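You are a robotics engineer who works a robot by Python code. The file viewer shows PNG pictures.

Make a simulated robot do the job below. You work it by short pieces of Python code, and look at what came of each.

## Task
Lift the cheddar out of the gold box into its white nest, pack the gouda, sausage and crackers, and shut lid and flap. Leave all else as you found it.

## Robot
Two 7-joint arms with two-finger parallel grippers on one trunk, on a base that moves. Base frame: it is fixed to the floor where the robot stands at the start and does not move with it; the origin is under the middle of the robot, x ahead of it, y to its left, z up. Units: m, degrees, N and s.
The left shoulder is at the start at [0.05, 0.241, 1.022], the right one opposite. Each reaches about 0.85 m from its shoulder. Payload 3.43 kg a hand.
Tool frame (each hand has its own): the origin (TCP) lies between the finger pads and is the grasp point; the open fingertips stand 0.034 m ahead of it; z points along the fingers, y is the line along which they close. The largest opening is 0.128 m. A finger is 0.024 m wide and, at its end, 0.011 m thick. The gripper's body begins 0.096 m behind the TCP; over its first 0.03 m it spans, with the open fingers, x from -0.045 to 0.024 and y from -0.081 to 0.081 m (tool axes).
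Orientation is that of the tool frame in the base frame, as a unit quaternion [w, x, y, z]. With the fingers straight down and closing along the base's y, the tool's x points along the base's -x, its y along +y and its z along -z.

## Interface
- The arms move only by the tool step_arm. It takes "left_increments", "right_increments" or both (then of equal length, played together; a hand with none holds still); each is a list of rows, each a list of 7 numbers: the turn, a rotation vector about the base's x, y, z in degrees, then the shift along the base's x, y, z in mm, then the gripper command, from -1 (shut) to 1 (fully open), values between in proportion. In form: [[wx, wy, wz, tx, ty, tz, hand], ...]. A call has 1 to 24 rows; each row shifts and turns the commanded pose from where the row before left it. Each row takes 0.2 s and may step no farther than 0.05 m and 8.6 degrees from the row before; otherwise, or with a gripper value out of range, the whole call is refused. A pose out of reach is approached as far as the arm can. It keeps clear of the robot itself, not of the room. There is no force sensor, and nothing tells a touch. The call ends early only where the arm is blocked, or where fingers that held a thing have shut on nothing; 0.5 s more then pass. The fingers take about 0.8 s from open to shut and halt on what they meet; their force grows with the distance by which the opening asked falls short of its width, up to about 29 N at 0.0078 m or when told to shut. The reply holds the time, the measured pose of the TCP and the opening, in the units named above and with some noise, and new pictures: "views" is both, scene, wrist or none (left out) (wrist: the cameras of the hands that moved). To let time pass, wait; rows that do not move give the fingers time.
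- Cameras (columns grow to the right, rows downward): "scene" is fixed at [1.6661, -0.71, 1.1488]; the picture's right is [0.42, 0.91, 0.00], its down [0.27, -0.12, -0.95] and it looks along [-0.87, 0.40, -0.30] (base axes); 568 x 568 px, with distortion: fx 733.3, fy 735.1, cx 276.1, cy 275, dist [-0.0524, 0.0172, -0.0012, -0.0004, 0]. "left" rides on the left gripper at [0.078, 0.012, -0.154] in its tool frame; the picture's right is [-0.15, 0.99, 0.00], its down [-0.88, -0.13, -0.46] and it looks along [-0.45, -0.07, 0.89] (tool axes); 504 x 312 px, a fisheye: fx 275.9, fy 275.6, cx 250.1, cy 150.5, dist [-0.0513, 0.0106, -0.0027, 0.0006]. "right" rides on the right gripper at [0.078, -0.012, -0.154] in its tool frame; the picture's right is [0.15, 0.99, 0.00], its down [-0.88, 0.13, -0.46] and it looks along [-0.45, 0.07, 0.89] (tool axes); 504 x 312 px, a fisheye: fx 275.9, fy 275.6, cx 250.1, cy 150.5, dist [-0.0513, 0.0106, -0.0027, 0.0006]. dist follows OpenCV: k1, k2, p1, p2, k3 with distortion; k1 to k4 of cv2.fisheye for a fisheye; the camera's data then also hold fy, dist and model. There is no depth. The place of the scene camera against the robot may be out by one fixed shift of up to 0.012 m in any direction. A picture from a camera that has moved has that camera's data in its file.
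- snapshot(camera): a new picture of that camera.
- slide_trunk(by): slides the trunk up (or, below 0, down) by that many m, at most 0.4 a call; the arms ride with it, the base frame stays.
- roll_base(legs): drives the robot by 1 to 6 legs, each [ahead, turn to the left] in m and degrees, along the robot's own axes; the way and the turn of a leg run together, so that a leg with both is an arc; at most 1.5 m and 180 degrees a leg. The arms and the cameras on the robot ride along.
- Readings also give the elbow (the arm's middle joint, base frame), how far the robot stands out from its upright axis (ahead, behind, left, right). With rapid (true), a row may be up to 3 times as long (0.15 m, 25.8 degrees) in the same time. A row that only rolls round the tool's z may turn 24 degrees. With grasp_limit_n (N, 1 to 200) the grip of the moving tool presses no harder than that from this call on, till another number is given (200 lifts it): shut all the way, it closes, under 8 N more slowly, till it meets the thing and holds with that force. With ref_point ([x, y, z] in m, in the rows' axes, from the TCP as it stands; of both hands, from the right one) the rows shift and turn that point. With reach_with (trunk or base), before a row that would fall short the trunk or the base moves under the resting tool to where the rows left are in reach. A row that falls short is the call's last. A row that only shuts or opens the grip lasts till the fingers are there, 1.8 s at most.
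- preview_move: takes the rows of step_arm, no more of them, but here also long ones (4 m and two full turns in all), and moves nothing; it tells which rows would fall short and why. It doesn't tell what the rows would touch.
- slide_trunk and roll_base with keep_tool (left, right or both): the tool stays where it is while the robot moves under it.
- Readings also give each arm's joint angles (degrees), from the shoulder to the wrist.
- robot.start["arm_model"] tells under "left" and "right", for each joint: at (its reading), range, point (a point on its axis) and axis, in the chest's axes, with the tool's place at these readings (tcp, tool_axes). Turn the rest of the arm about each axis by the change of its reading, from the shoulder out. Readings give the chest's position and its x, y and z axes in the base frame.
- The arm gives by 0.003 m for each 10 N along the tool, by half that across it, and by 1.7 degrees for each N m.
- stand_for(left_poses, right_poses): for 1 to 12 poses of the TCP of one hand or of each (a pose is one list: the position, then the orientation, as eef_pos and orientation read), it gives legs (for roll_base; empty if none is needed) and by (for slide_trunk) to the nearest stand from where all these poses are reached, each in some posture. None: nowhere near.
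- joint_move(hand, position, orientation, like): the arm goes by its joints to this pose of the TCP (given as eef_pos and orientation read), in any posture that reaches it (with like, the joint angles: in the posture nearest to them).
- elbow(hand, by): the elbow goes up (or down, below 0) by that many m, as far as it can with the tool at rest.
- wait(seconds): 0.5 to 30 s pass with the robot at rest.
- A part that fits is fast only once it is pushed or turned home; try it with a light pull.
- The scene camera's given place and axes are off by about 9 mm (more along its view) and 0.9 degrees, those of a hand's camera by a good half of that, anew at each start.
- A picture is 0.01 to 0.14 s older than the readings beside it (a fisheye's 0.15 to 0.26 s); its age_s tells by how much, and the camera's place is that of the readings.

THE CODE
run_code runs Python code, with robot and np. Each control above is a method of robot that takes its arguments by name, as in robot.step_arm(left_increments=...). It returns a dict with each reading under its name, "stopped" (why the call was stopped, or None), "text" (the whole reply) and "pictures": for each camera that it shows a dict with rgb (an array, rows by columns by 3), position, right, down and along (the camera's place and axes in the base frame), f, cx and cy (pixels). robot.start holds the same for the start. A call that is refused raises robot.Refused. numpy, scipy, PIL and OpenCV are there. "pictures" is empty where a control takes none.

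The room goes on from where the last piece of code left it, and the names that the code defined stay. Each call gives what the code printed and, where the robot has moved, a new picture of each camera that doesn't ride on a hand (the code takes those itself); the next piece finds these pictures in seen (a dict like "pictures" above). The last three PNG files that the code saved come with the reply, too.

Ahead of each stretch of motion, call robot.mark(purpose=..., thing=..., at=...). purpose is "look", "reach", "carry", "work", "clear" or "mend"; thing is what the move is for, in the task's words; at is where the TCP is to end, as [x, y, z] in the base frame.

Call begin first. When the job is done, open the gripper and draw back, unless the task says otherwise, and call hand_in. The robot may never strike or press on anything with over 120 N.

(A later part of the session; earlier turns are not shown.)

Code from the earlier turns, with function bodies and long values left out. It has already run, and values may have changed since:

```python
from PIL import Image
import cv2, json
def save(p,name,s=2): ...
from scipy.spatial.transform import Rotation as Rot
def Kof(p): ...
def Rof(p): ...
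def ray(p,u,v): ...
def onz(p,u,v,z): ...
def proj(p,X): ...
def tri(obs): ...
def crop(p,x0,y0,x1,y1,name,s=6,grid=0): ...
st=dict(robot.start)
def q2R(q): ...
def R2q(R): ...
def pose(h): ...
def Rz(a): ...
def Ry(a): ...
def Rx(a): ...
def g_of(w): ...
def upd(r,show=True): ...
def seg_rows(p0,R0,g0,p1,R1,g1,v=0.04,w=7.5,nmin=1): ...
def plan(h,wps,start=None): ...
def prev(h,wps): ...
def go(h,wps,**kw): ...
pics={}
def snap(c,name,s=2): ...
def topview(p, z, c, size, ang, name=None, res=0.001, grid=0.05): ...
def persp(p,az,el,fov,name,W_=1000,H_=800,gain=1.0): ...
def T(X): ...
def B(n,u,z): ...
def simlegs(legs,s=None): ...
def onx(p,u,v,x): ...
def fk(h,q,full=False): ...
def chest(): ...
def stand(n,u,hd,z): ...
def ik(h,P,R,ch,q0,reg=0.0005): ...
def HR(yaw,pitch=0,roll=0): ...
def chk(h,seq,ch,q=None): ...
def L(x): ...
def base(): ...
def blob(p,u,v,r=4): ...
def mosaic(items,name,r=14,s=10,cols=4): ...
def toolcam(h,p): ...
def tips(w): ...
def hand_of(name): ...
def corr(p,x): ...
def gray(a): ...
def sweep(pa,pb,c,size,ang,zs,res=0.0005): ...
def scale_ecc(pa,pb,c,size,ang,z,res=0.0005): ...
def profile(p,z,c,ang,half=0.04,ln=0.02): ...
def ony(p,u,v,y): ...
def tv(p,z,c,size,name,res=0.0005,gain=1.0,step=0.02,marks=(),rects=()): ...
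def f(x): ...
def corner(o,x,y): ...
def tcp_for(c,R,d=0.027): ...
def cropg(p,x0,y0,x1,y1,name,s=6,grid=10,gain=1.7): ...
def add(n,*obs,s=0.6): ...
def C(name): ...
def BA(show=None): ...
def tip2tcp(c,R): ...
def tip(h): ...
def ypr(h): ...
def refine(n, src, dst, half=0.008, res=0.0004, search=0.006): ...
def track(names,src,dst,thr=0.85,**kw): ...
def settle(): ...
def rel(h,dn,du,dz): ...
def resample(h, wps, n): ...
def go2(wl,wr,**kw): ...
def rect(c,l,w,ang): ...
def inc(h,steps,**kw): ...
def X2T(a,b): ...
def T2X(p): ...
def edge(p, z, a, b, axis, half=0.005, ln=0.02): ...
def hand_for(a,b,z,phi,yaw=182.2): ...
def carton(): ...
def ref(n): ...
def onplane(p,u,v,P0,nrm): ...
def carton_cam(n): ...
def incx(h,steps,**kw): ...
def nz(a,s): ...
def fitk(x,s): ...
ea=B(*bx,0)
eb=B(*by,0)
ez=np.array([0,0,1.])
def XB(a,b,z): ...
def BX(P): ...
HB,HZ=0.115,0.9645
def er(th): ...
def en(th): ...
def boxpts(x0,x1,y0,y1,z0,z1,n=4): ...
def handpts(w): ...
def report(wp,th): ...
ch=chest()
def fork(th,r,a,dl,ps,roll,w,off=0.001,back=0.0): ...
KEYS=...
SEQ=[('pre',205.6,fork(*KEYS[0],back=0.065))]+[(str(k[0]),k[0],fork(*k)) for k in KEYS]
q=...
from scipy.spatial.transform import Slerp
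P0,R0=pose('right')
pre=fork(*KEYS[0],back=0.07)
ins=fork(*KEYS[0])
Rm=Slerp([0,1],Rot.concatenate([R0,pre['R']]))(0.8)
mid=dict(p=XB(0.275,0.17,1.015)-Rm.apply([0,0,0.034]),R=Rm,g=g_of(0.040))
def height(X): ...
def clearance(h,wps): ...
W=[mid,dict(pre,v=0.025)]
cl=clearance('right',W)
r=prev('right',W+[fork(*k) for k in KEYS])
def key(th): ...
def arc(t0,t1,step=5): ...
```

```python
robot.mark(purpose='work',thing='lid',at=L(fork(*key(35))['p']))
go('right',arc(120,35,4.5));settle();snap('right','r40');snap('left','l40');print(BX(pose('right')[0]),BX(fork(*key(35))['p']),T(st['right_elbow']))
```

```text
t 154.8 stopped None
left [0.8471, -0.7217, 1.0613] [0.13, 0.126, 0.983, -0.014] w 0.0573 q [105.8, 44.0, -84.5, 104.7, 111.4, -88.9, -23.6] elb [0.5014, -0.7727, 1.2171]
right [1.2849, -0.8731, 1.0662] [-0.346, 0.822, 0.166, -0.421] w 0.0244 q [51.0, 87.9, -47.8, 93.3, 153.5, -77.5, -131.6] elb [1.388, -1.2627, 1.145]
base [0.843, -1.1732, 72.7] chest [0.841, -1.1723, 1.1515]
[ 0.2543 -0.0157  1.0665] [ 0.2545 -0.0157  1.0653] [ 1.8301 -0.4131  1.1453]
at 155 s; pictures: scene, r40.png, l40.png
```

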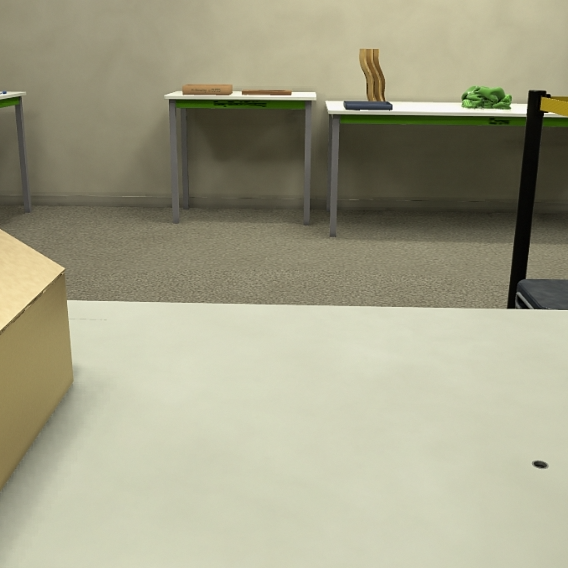

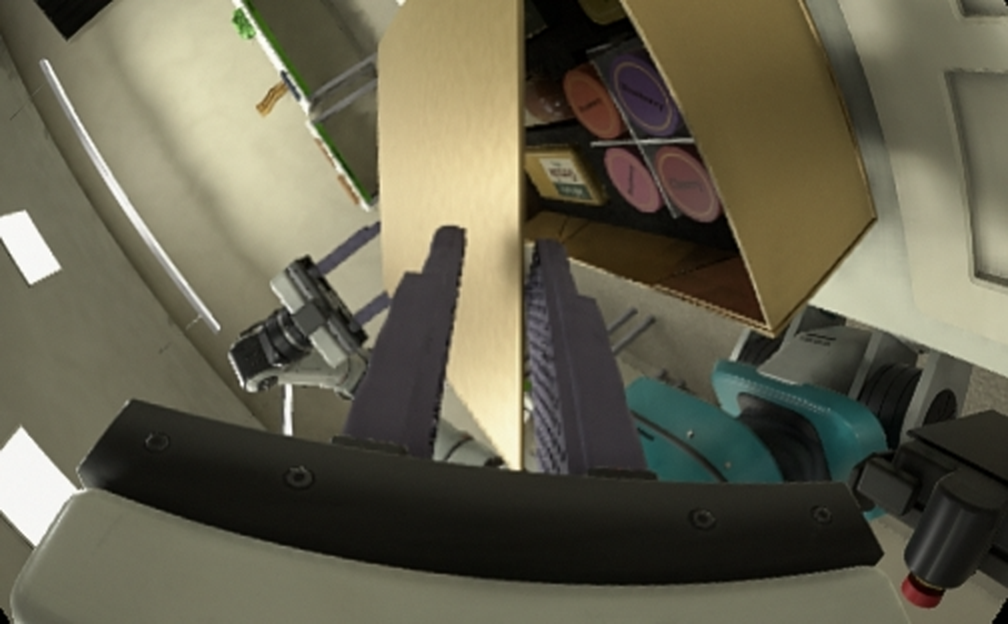

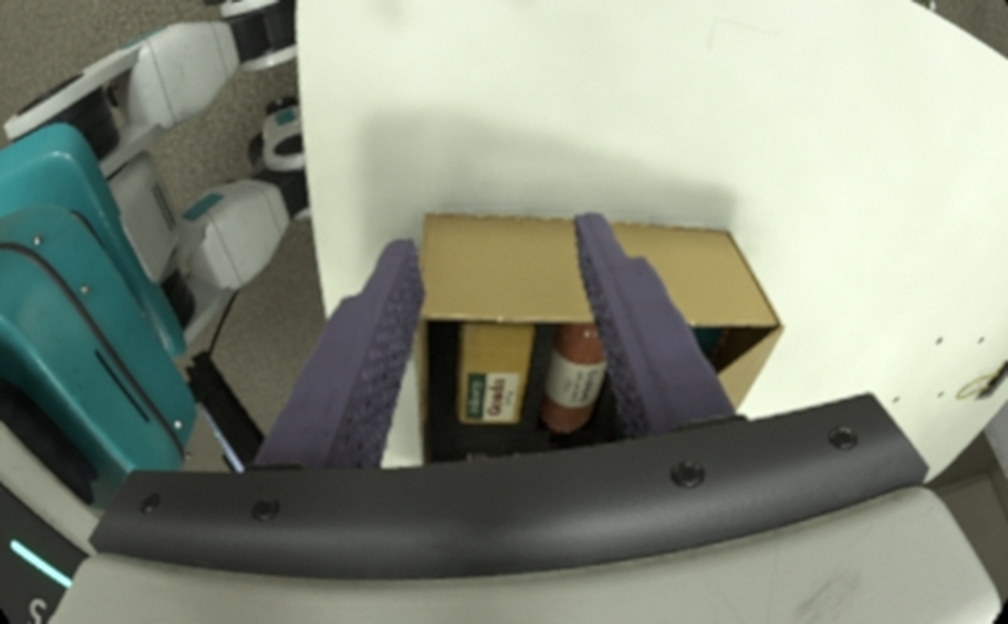

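```python
robot.mark(purpose='work',thing='lid',at=L(fork(*key(9))['p']))
go('right',arc(35,14,4));settle();snap('right','r41');snap('left','l41');print(BX(pose('right')[0]),BX(fork(*key(14))['p']))
def over_wall(wp):
    w=(wp['g']+1)*.064;v=np.r_[boxpts(-.012,.012,w/2,w/2+.012,0,.034,12),boxpts(-.013,.013,w/2,w/2+.017,-.03,0,12)];X=np.array([BX(q) for q in wp['p']+wp['R'].apply(v)]);m=(X[:,0]>0.241)&(X[:,0]<0.249);k=X[:,0]<0.248
    return round(X[m,2].min(),4),round(X[k,2].max(),4),round(X[:,2].min(),4),round(X[:,0].min(),4)
for t in(10,8,7,6): print(t,over_wall(fork(*key(t))))
```

```text
t 156.8 stopped None
left [0.8472, -0.7217, 1.0612] [0.13, 0.126, 0.983, -0.014] w 0.0573 q [105.8, 44.0, -84.5, 104.7, 111.4, -88.9, -23.6] elb [0.5014, -0.7727, 1.2171]
right [1.2682, -0.9121, 1.0159] [-0.398, 0.791, 0.294, -0.36] w 0.0244 q [45.1, 96.8, -55.6, 101.8, 159.7, -70.8, -161.7] elb [1.3812, -1.2941, 1.172]
base [0.843, -1.1732, 72.7] chest [0.8411, -1.1722, 1.1515]
[ 0.2573 -0.0582  1.0161] [ 0.2574 -0.0578  1.0181]
10 (np.float64(0.9687), np.float64(0.9923), np.float64(0.9674), np.float64(0.2309))
8 (np.float64(0.9628), np.float64(0.9859), np.float64(0.9615), np.float64(0.2315))
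7 (np.float64(0.9591), np.float64(0.9826), np.float64(0.9585), np.float64(0.2318))
6 (np.float64(0.9561), np.float64(0.9787), np.float64(0.9554), np.float64(0.2321))
at 157 s; pictures: scene, r41.png, l41.png
```

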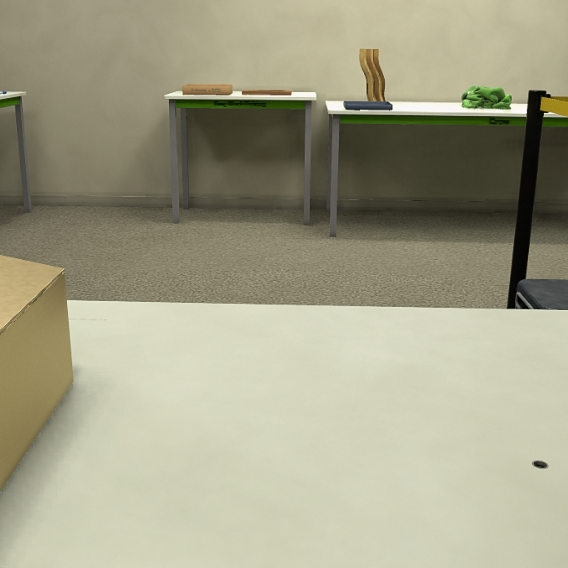

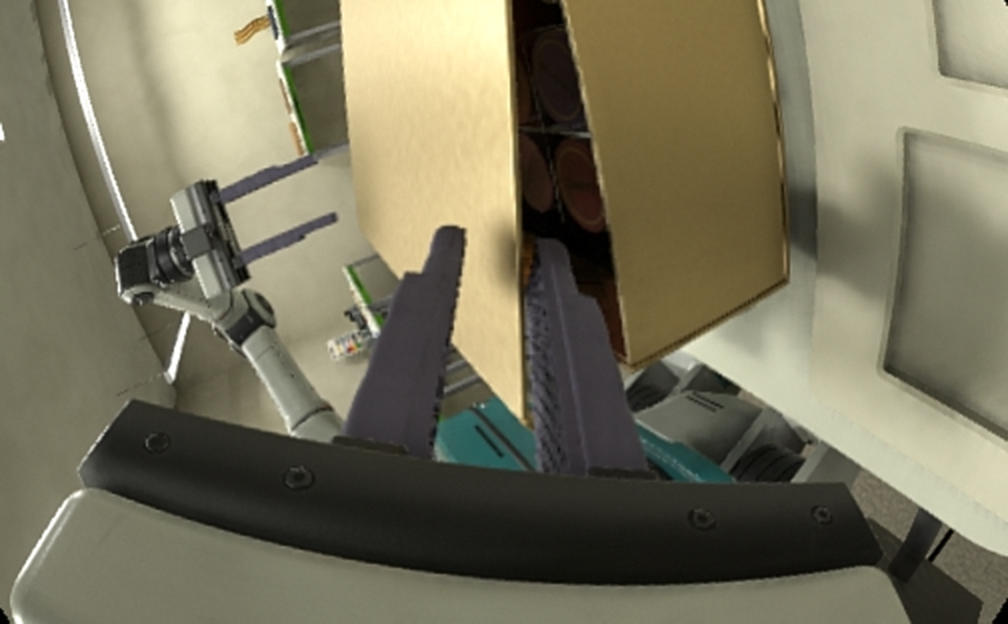

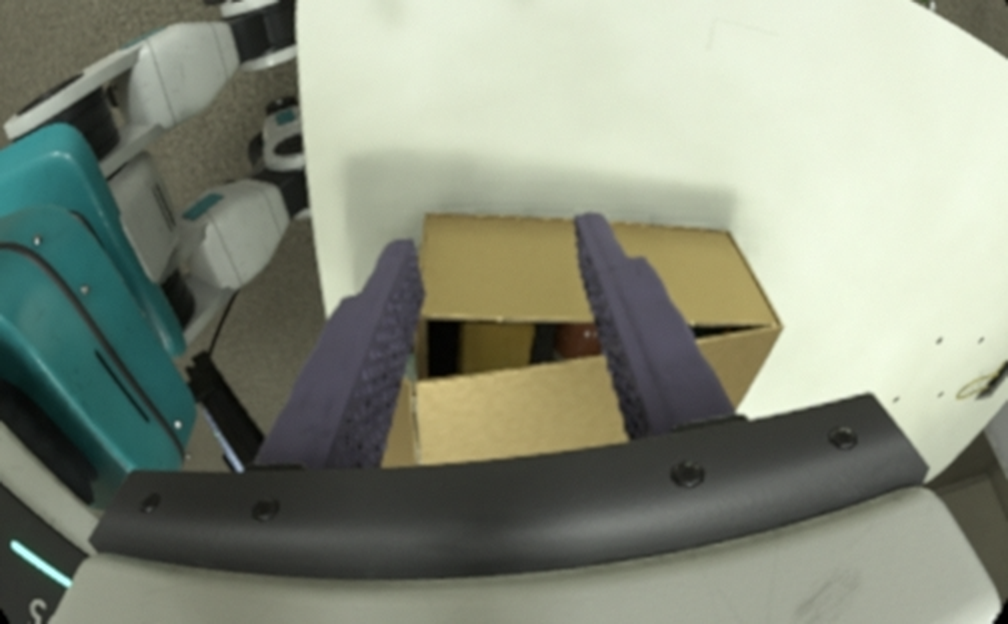

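```python
P,R=pose('right');print(over_wall(dict(p=P,R=R,g=g_of(st['right_grip_width']))))
r=incx('right',[(2,-2,-6),(2,-1,-5),(6,0,0),(6,0,0),(6,0,0),(8,0,0)]);print(r['stopped'])
robot.mark(purpose='clear',thing='lid',at=L(rel('right',0.02,-0.01,0.02)))
r=incx('right',[(12,-4,8),(8,-6,12)]);settle();print(r['stopped'],BX(pose('right')[0]),st['right_joint angles']);snap('right','r42');snap('left','l42')
```

```text
(np.float64(0.9791), np.float64(1.0036), np.float64(0.9773), np.float64(0.2295))
None
None [ 0.3066 -0.0725  1.0255] [51.5, 100.8, -63.1, 96.5, 161.8, -79.1, -166.0]
at 160 s; pictures: scene, r42.png, l42.png
```

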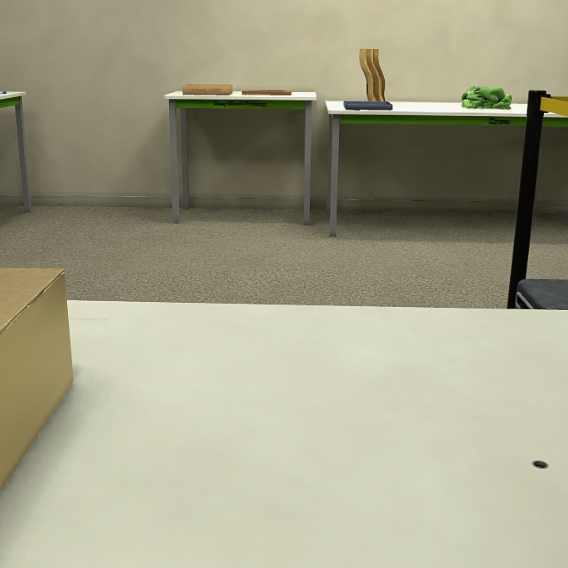

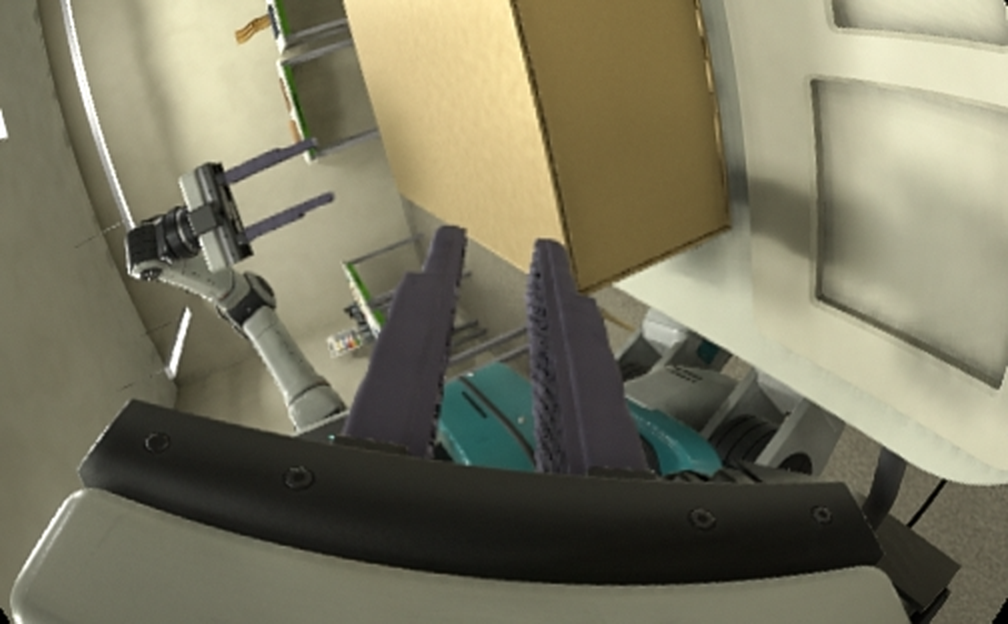

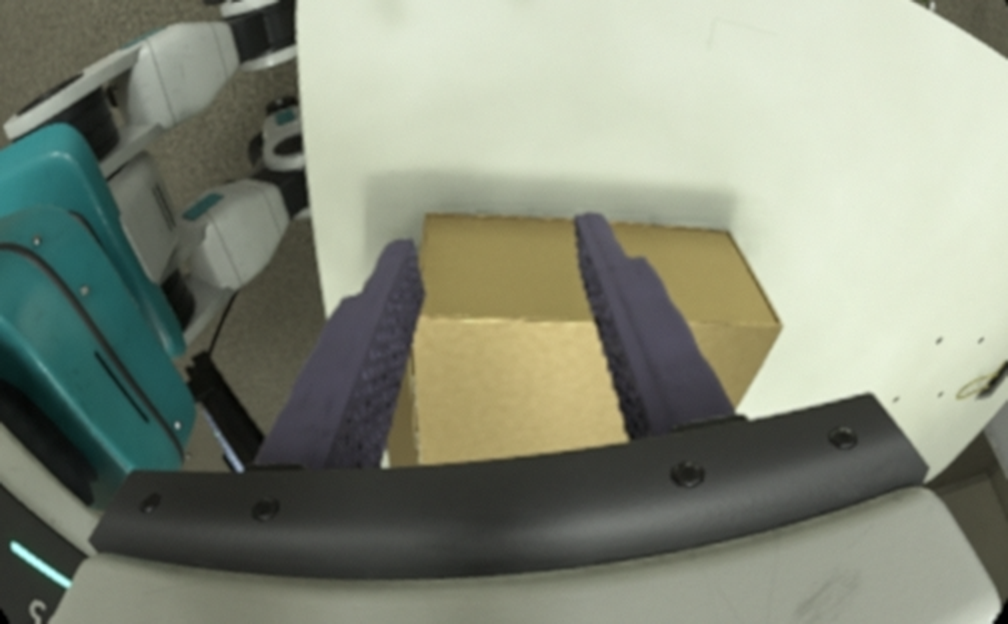

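```python
p=C('r42');A0=XB(0.249,0,0)
for nm,(u,v) in dict(flaptip=(316.5,165.5),flapmid=(303,157),corner=(289,145),bottom=(365,114)).items(): print(nm,BX(onplane(p,u,v,A0,ea)))
p=C('r41');print('wall top',BX(onplane(p,314,183,A0,ea)),'bottom',BX(onplane(p,395,142,A0,ea)))
for n in('l23','l21','l22'): print(n,'front wall outer',edge(C(n),0.9645,-0.07,-0.119,1,0.004,0.03))
print('r29',edge(C('r29'),0.9645,0.05,-0.119,1,0.004,0.03),'r11',edge(C('r11'),0.9645,0.05,-0.119,1,0.004,0.03))
tv(C('l42'),0.967,(1.25,-0.23),(0.2,0.14),'a.png',0.00025,1.0,0.01);print(X2T(-0.03,-0.119))
crop(pics['r42'],255,100,375,185,'b.png',8,10)
```

```text
flaptip [ 0.249  -0.1509  0.9379]
flapmid [ 0.249  -0.134   0.9526]
corner [ 0.249  -0.115   0.9656]
bottom [ 0.249  -0.1186  0.8611]
wall top [ 0.249  -0.1142  0.9671] bottom [ 0.249  -0.1201  0.8606]
l23 front wall outer (-119.9, -27.2)
l21 front wall outer (-120.0, -29.6)
l22 front wall outer (-119.8, -36.1)
r29 (-118.2, -62.4) r11 (-116.7, -52.5)
[ 1.2681 -0.2411]
at 160 s; pictures: a.png, b.png
```

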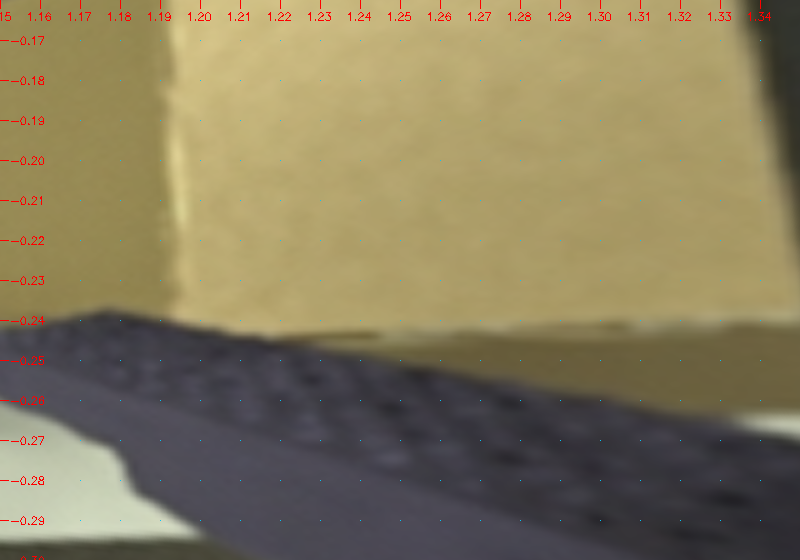

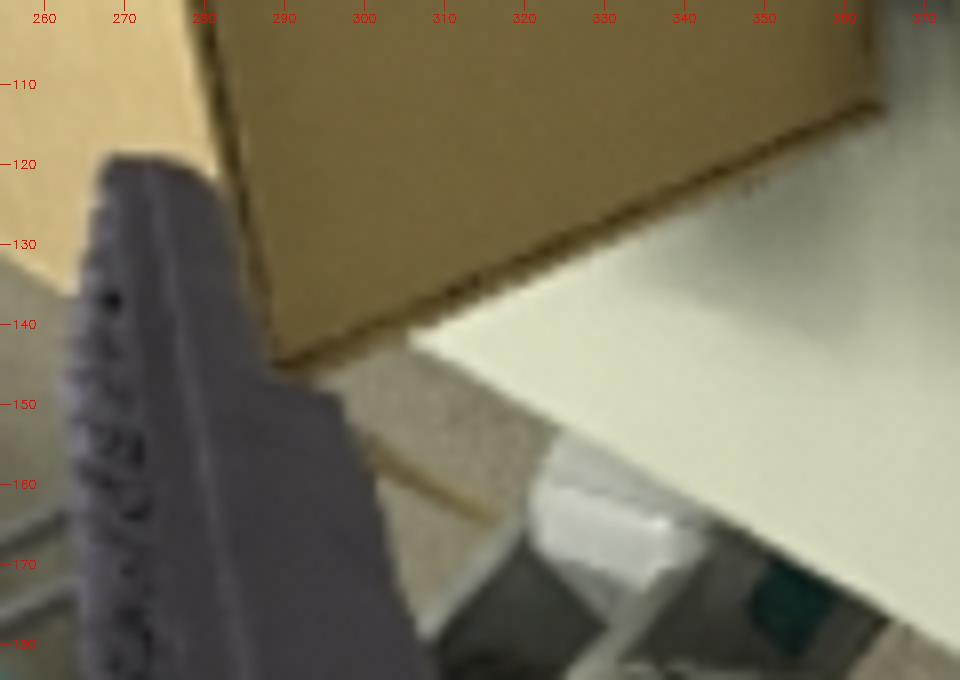

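```python
Rf=HR(2.2,5,15);wl=st['left_grip_width'];cp=np.array([0,wl/2+0.011,0.034])
def flap(ph,rad=0.030,ex=0.0):
    f=np.radians(ph);return dict(p=XB(0.05,-0.119-rad*np.cos(f)-0.0025*np.sin(f)+ex,0.965-rad*np.sin(f)+0.0025*np.cos(f))-Rf.apply(cp),R=Rf)
W0=[dict(p=flap(10)['p']+B(-0.03,0,0.028),R=Rf,v=0.035),dict(flap(15),v=0.02)]
W1=[flap(a) for a in(30,42,54,65,75,82,87)]
r=prev('left',W0+W1);print(clearance('left',W0))
def fing(): P,R=pose('left');return BX(P+R.apply(cp))
if 'every row' in r['text']:
    robot.mark(purpose='work',thing='flap',at=L(flap(90)['p']))
    go('left',W0+W1);settle();print(fing());snap('right','r43');snap('left','l43');crop(pics['r43'],255,100,375,185,'b.png',8,10)
```

```text
every row is in reach
[0.16, 0.153, 0.145, 0.036, 0.031, 0.028, 0.117, 0.111, 0.1, 0.09, 0.08]
t 164.2 stopped None
left [1.0312, -0.9154, 0.9586] [0.073, 0.228, 0.964, 0.114] w 0.0573 q [109.2, -3.3, -96.1, 112.6, 89.2, -75.5, 17.9] elb [0.7498, -0.7837, 1.2524]
right [1.3054, -0.9473, 1.0254] [-0.397, 0.792, 0.293, -0.36] w 0.024 q [51.5, 100.8, -63.1, 96.5, 161.8, -79.1, -166.0] elb [1.3719, -1.3123, 1.1851]
base [0.843, -1.1731, 72.7] chest [0.8427, -1.1726, 1.1527]
[ 0.0504 -0.1233  0.936 ]
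at 165 s; pictures: scene, r43.png, l43.png, b.png
```

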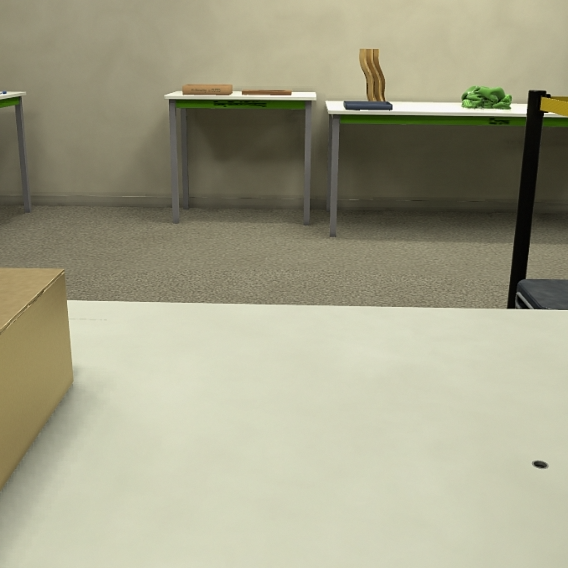

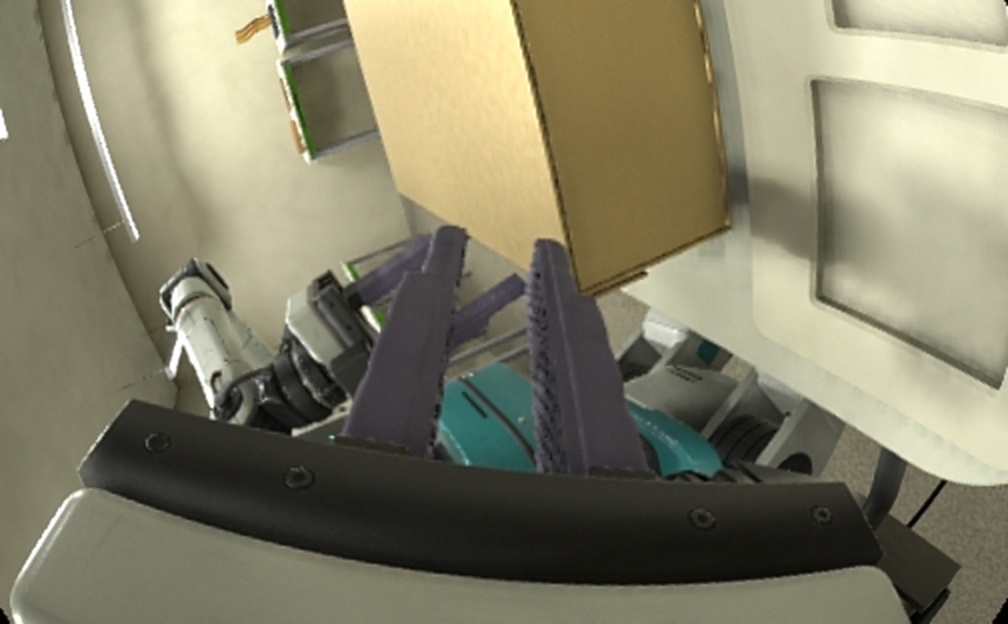

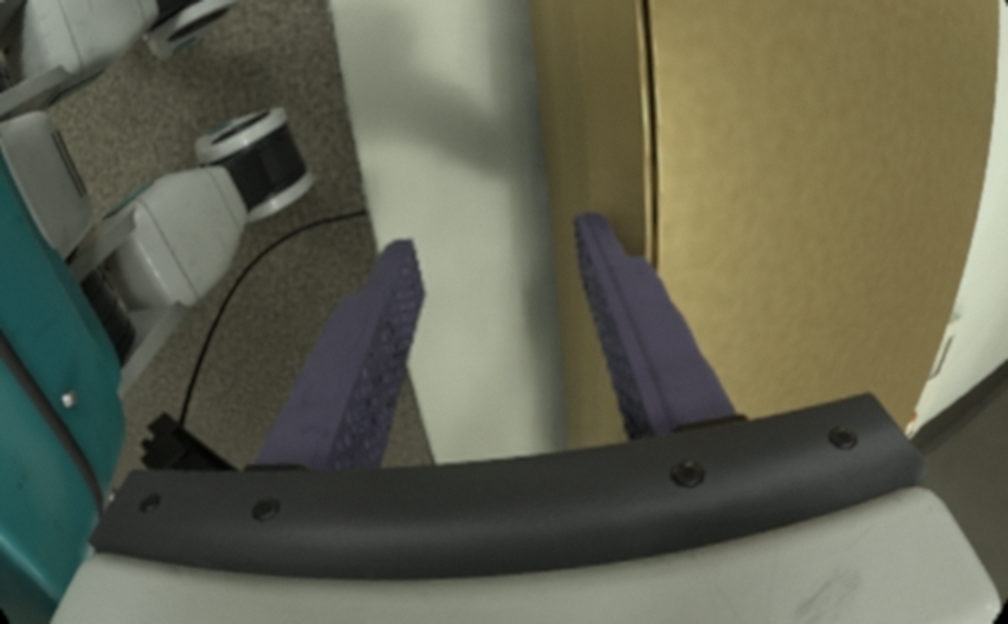

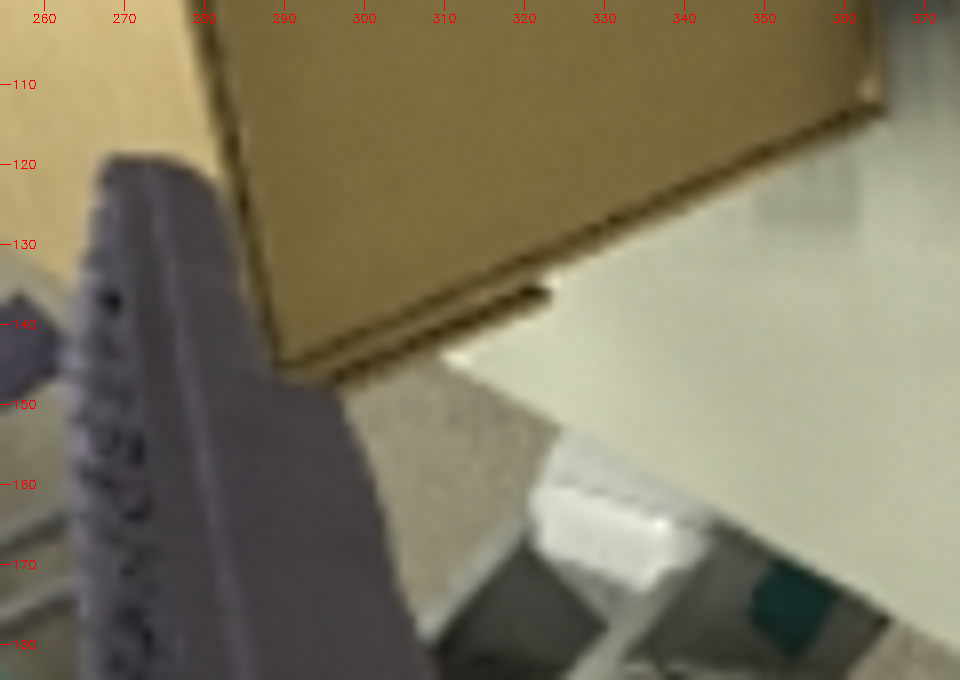

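```python
r=incx('left',[(0,2.5,0)]);print(fing())
Ru=HR(10,5,5);tgt=XB(-0.06,-0.19,1.075)
robot.mark(purpose='clear',thing='flap',at=L(tgt))
go('left',[dict(p=rel('left',0,-0.018,0.006),v=0.01),dict(p=tgt,R=Ru,g=1.0,v=0.03)]);upd(robot.wait(seconds=1.5),False)
snap('right','r44');snap('left','l44');crop(pics['r44'],255,100,375,185,'b.png',8,10)
```

```text
[ 0.0505 -0.1223  0.9361]
t 167.3 stopped None
left [0.9251, -0.8807, 1.0742] [0.05, 0.165, 0.984, 0.035] w 0.1276 q [116.1, 19.6, -82.5, 117.2, 113.7, -88.2, 8.3] elb [0.625, -0.7696, 1.2855]
right [1.3055, -0.9472, 1.0253] [-0.397, 0.791, 0.294, -0.361] w 0.024 q [51.6, 100.8, -63.0, 96.5, 161.8, -79.1, -165.9] elb [1.3719, -1.3165, 1.1837]
base [0.843, -1.1731, 72.7] chest [0.841, -1.1711, 1.1525]
at 169 s; pictures: scene, r44.png, l44.png, b.png
```

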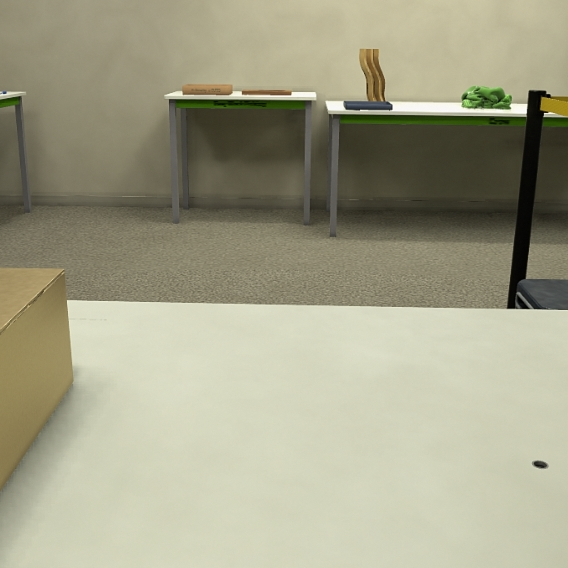

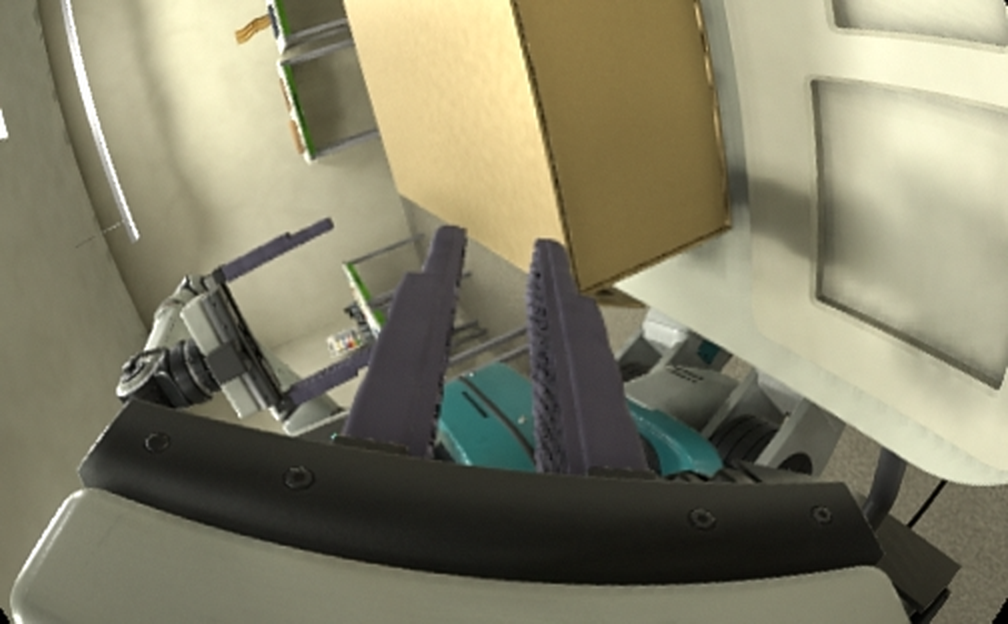

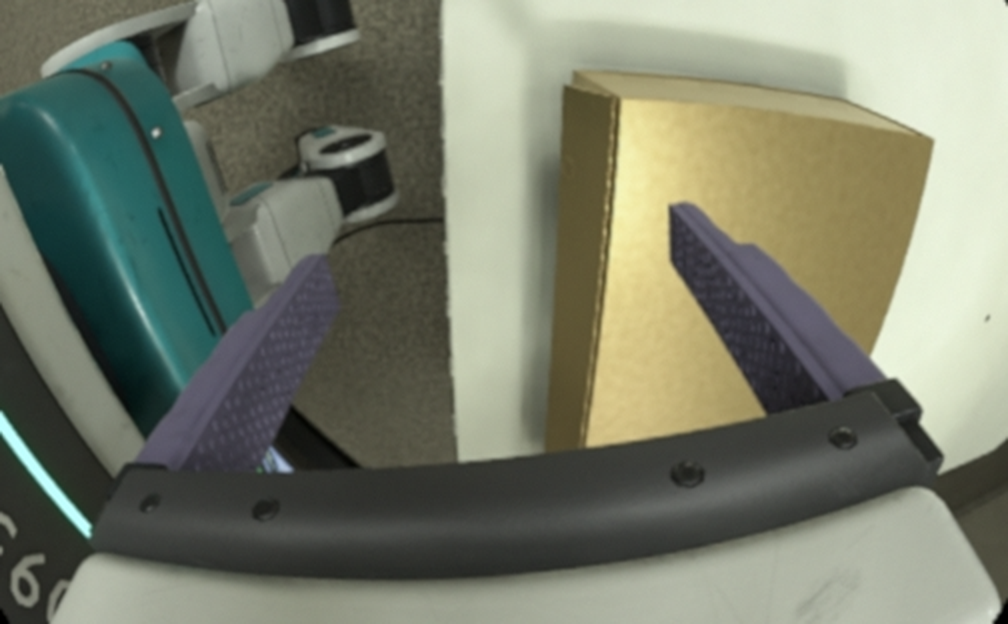

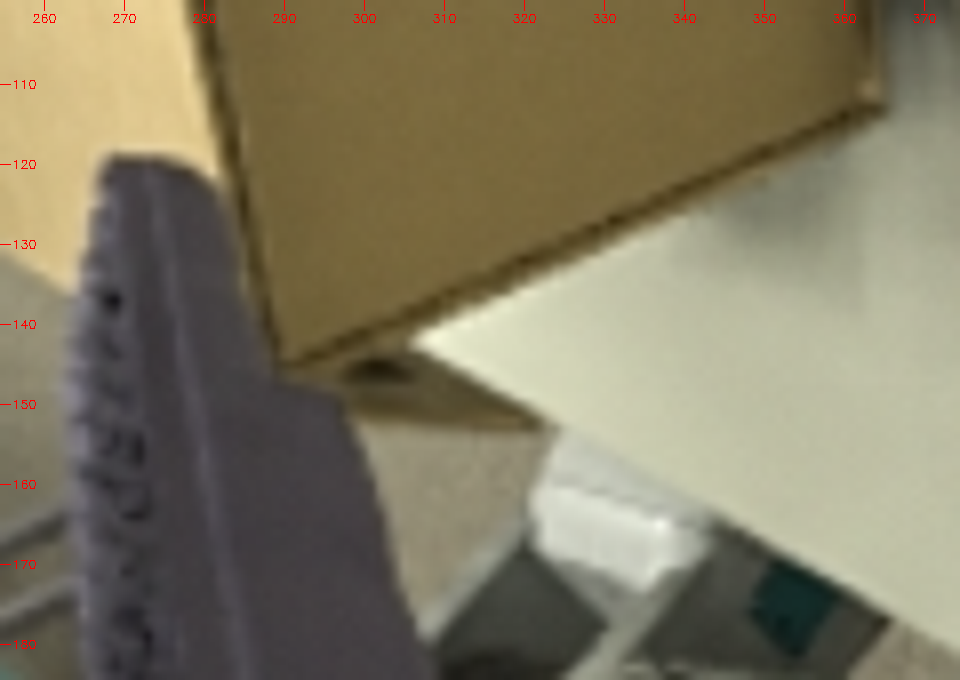

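```python
def planeview(p,P0,ex,ey,w,h,res=0.0003,gain=1.0):
    W_,H_=int(w/res),int(h/res);jj,ii=np.meshgrid(np.arange(W_),np.arange(H_));X=P0+(jj.ravel()*res)[:,None]*ex+(ii.ravel()*res)[:,None]*ey;uv=proj(p,X).astype(np.float32)
    a=cv2.remap(p['rgb'],uv[:,0].reshape(H_,W_),uv[:,1].reshape(H_,W_),cv2.INTER_CUBIC);return (255*(a/255.)**(1/gain)).astype(np.uint8)
def enh(a,k=5): g=a.astype(float);b=cv2.GaussianBlur(g,(0,0),25);return np.clip(b+(cv2.GaussianBlur(g,(0,0),1.5)-b)*k,0,255).astype(np.uint8)
fr=planeview(C('r2'),XB(-0.12,-0.119,0.98),ea,-ez,0.39,0.135,0.00035)
fl=[planeview(C(n),XB(-0.12,0.385,0.861),ea,-eb,0.39,0.065,0.00035) for n in('r17','r31')]
Image.fromarray(np.vstack([enh(fr,4)]+[enh(f,3) for f in fl])).save('a.png')
sd=[planeview(C(n),XB(0.249,-0.16,0.985),eb,-ez,0.22,0.07,0.0002,1.3) for n in('r43','r44')]+[planeview(C('l44'),XB(-0.101,-0.16,0.985),eb,-ez,0.22,0.07,0.0002,1.0)]
Image.fromarray(np.vstack(sd)).save('b.png')
q=dict(pics['l44']);q['rgb']=enh(q['rgb'],2);crop(q,265,25,345,125,'c.png',9,10)
print(BX(onplane(C('r44'),323,154,XB(0.249,0,0),ea)),BX(onplane(C('r43'),323,136,XB(0.249,0,0),ea)),BX(onplane(C('r43'),296,148,XB(0.249,0,0),ea)),BX(onplane(C('r43'),323,132.5,XB(0.249,0,0),ea)))
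```

```text
[ 0.249  -0.1413  0.9279] [ 0.249  -0.1215  0.9251] [ 0.249  -0.1211  0.9587] [ 0.249  -0.1177  0.9246]
at 169 s; pictures: a.png, b.png, c.png
```

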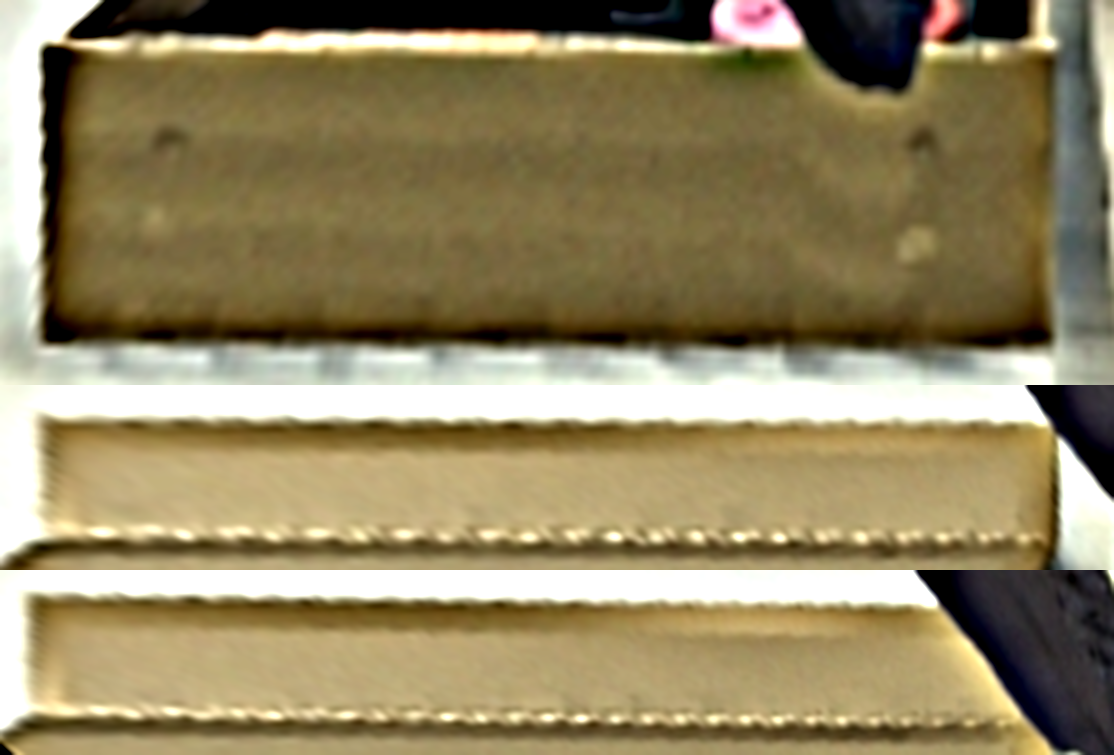

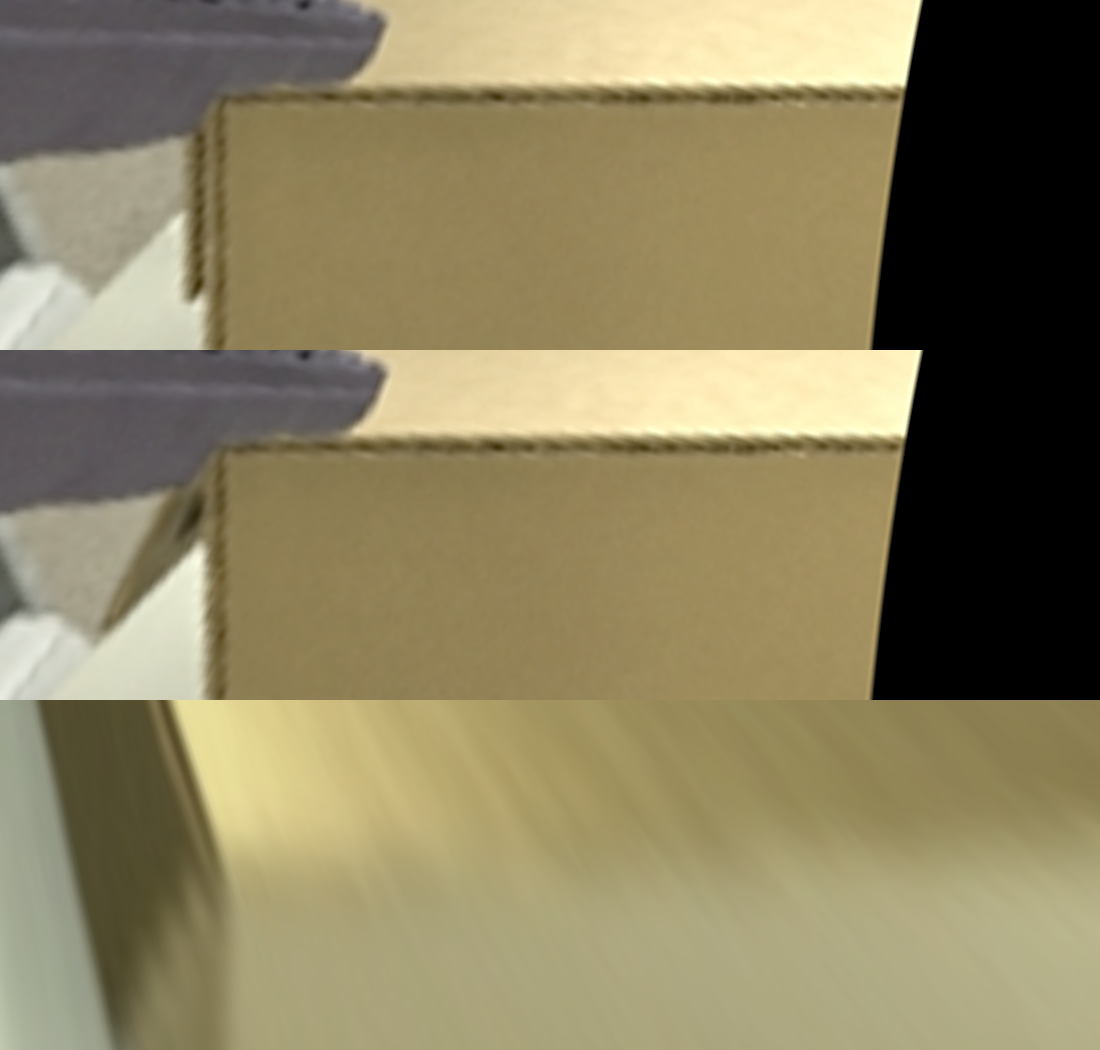

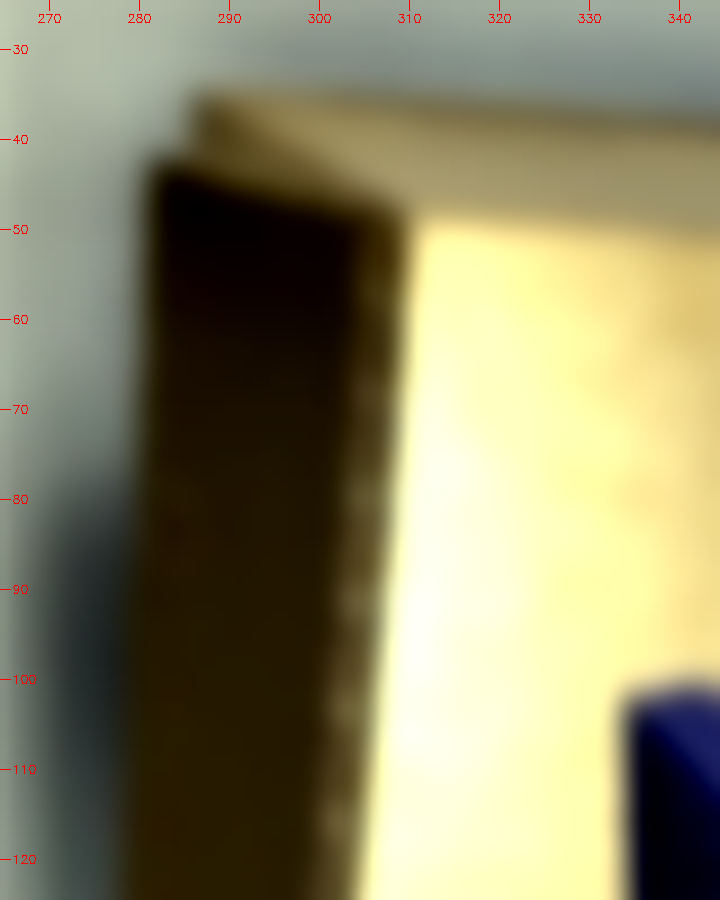

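```python
Rf=HR(2.2,5,22);cp=np.array([0,0.011,0.034])
def flap(ph,rad=0.033,ex=0.0):
    f=np.radians(ph);return dict(p=XB(0.068,-0.1205-rad*np.cos(f)-0.0025*np.sin(f)+ex,0.965-rad*np.sin(f)+0.0025*np.cos(f))-Rf.apply(cp),R=Rf)
W0=[dict(p=flap(30)['p']+B(-0.01,-0.008,0.015),R=Rf,g=-1,v=0.025),dict(flap(40),v=0.012)]
W1=[flap(a) for a in(55,67,77,84,88)]+[flap(90,ex=0.001),flap(90,ex=0.003),flap(90,ex=0.0055)]
r=prev('left',W0+W1);print(clearance('left',W0))
robot.mark(purpose='work',thing='flap',at=L(W1[-1]['p']))
if 'every row' in r['text'] and min(clearance('left',W0))>0.005:
    go('left',W0+W1,grasp_limit_n=200);upd(robot.wait(seconds=1.0),False);print(fing(),BX(W1[-1]['p']+Rf.apply(cp)),ypr('left'));snap('right','r45');snap('left','l45')
    Image.fromarray(np.vstack([planeview(C(n),XB(0.249,-0.16,0.985),eb,-ez,0.16,0.07,0.0002,1.3) for n in('r43','r45')])).save('b.png')
```

```text
every row is in reach
[0.065, 0.144, 0.131, 0.119, 0.108, 0.098, 0.091, 0.085, 0.078]
t 172.4 stopped None
left [1.0602, -0.9011, 0.9603] [0.084, 0.224, 0.956, 0.172] w 0.0 q [112.1, -7.7, -98.7, 109.1, 84.5, -74.0, 20.3] elb [0.769, -0.7962, 1.2631]
right [1.3049, -0.9482, 1.0256] [-0.397, 0.791, 0.294, -0.36] w 0.024 q [51.6, 100.8, -63.1, 96.4, 161.8, -79.1, -166.0] elb [1.3719, -1.3165, 1.1837]
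base [0.8429, -1.1732, 72.7] chest [0.8406, -1.1716, 1.1528]
[ 0.0698 -0.121   0.9328] [ 0.068  -0.1175  0.932 ] [ 2.2134  4.7892 21.5617]
at 173 s; pictures: scene, r45.png, l45.png, b.png
```

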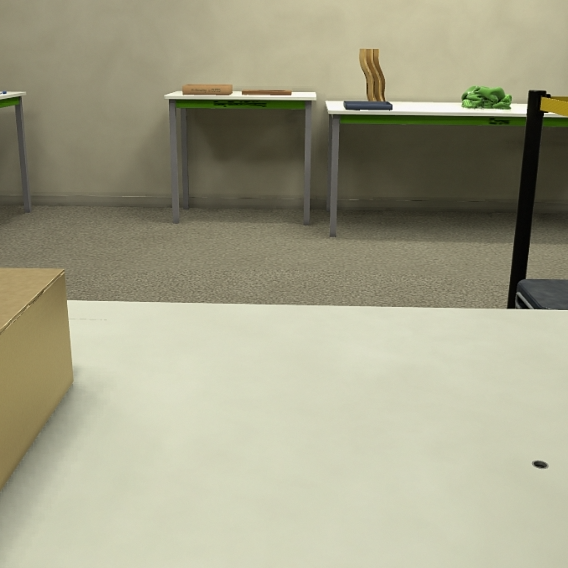

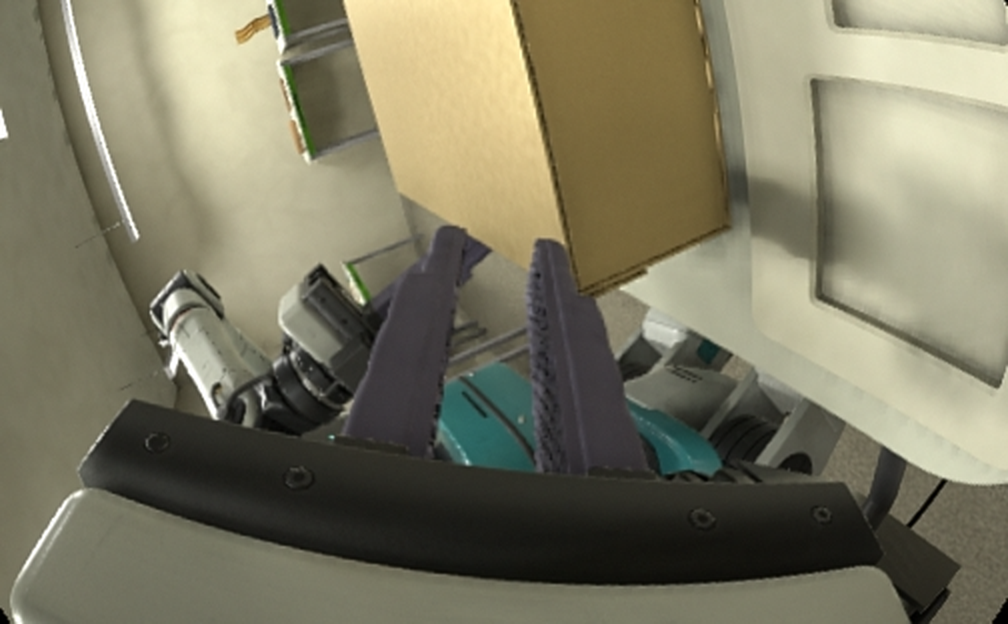

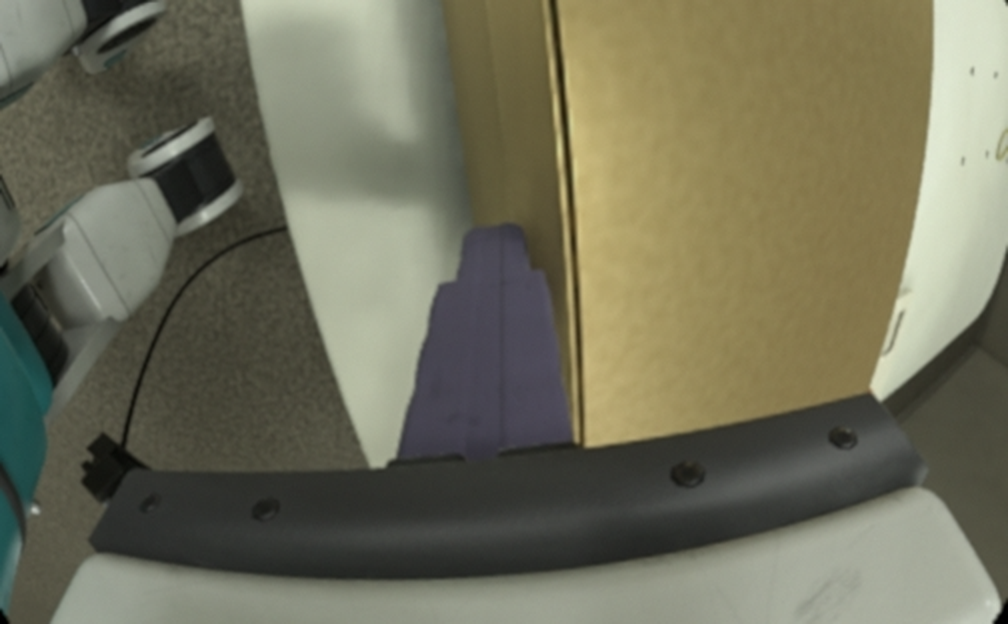

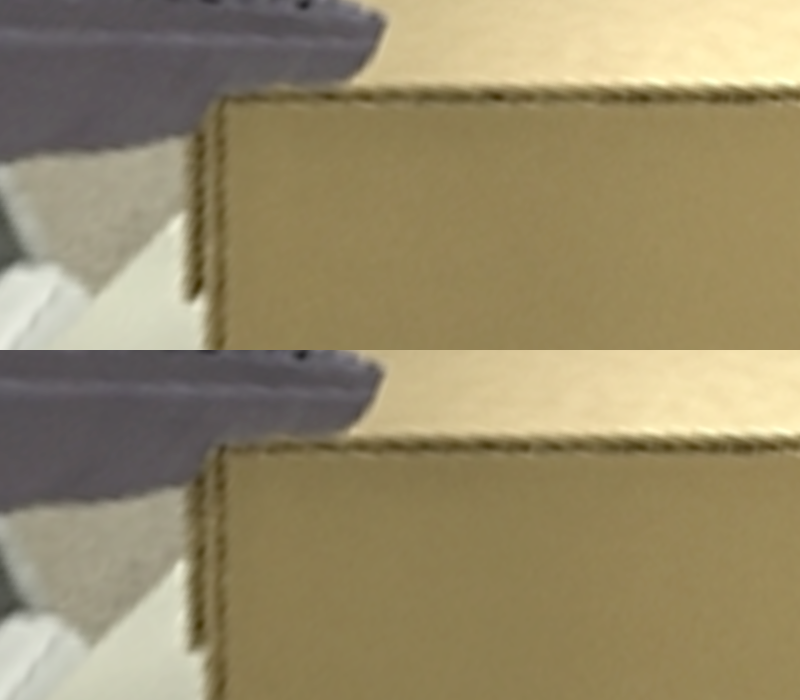

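```python
robot.mark(purpose='clear',thing='flap',at=L(rel('left',0,-0.016,0)))
r=incx('left',[(0,-5,0),(0,-7,0),(0,-7,0)]);upd(robot.wait(seconds=1.5),False);print(fing());snap('right','r46');snap('left','l46')
Image.fromarray(np.vstack([planeview(C(n),XB(0.249,-0.16,0.985),eb,-ez,0.16,0.07,0.0002,1.3) for n in('r45','r46')])).save('b.png')
```

```text
[ 0.0685 -0.1363  0.9334]
at 176 s; pictures: scene, r46.png, l46.png, b.png
```

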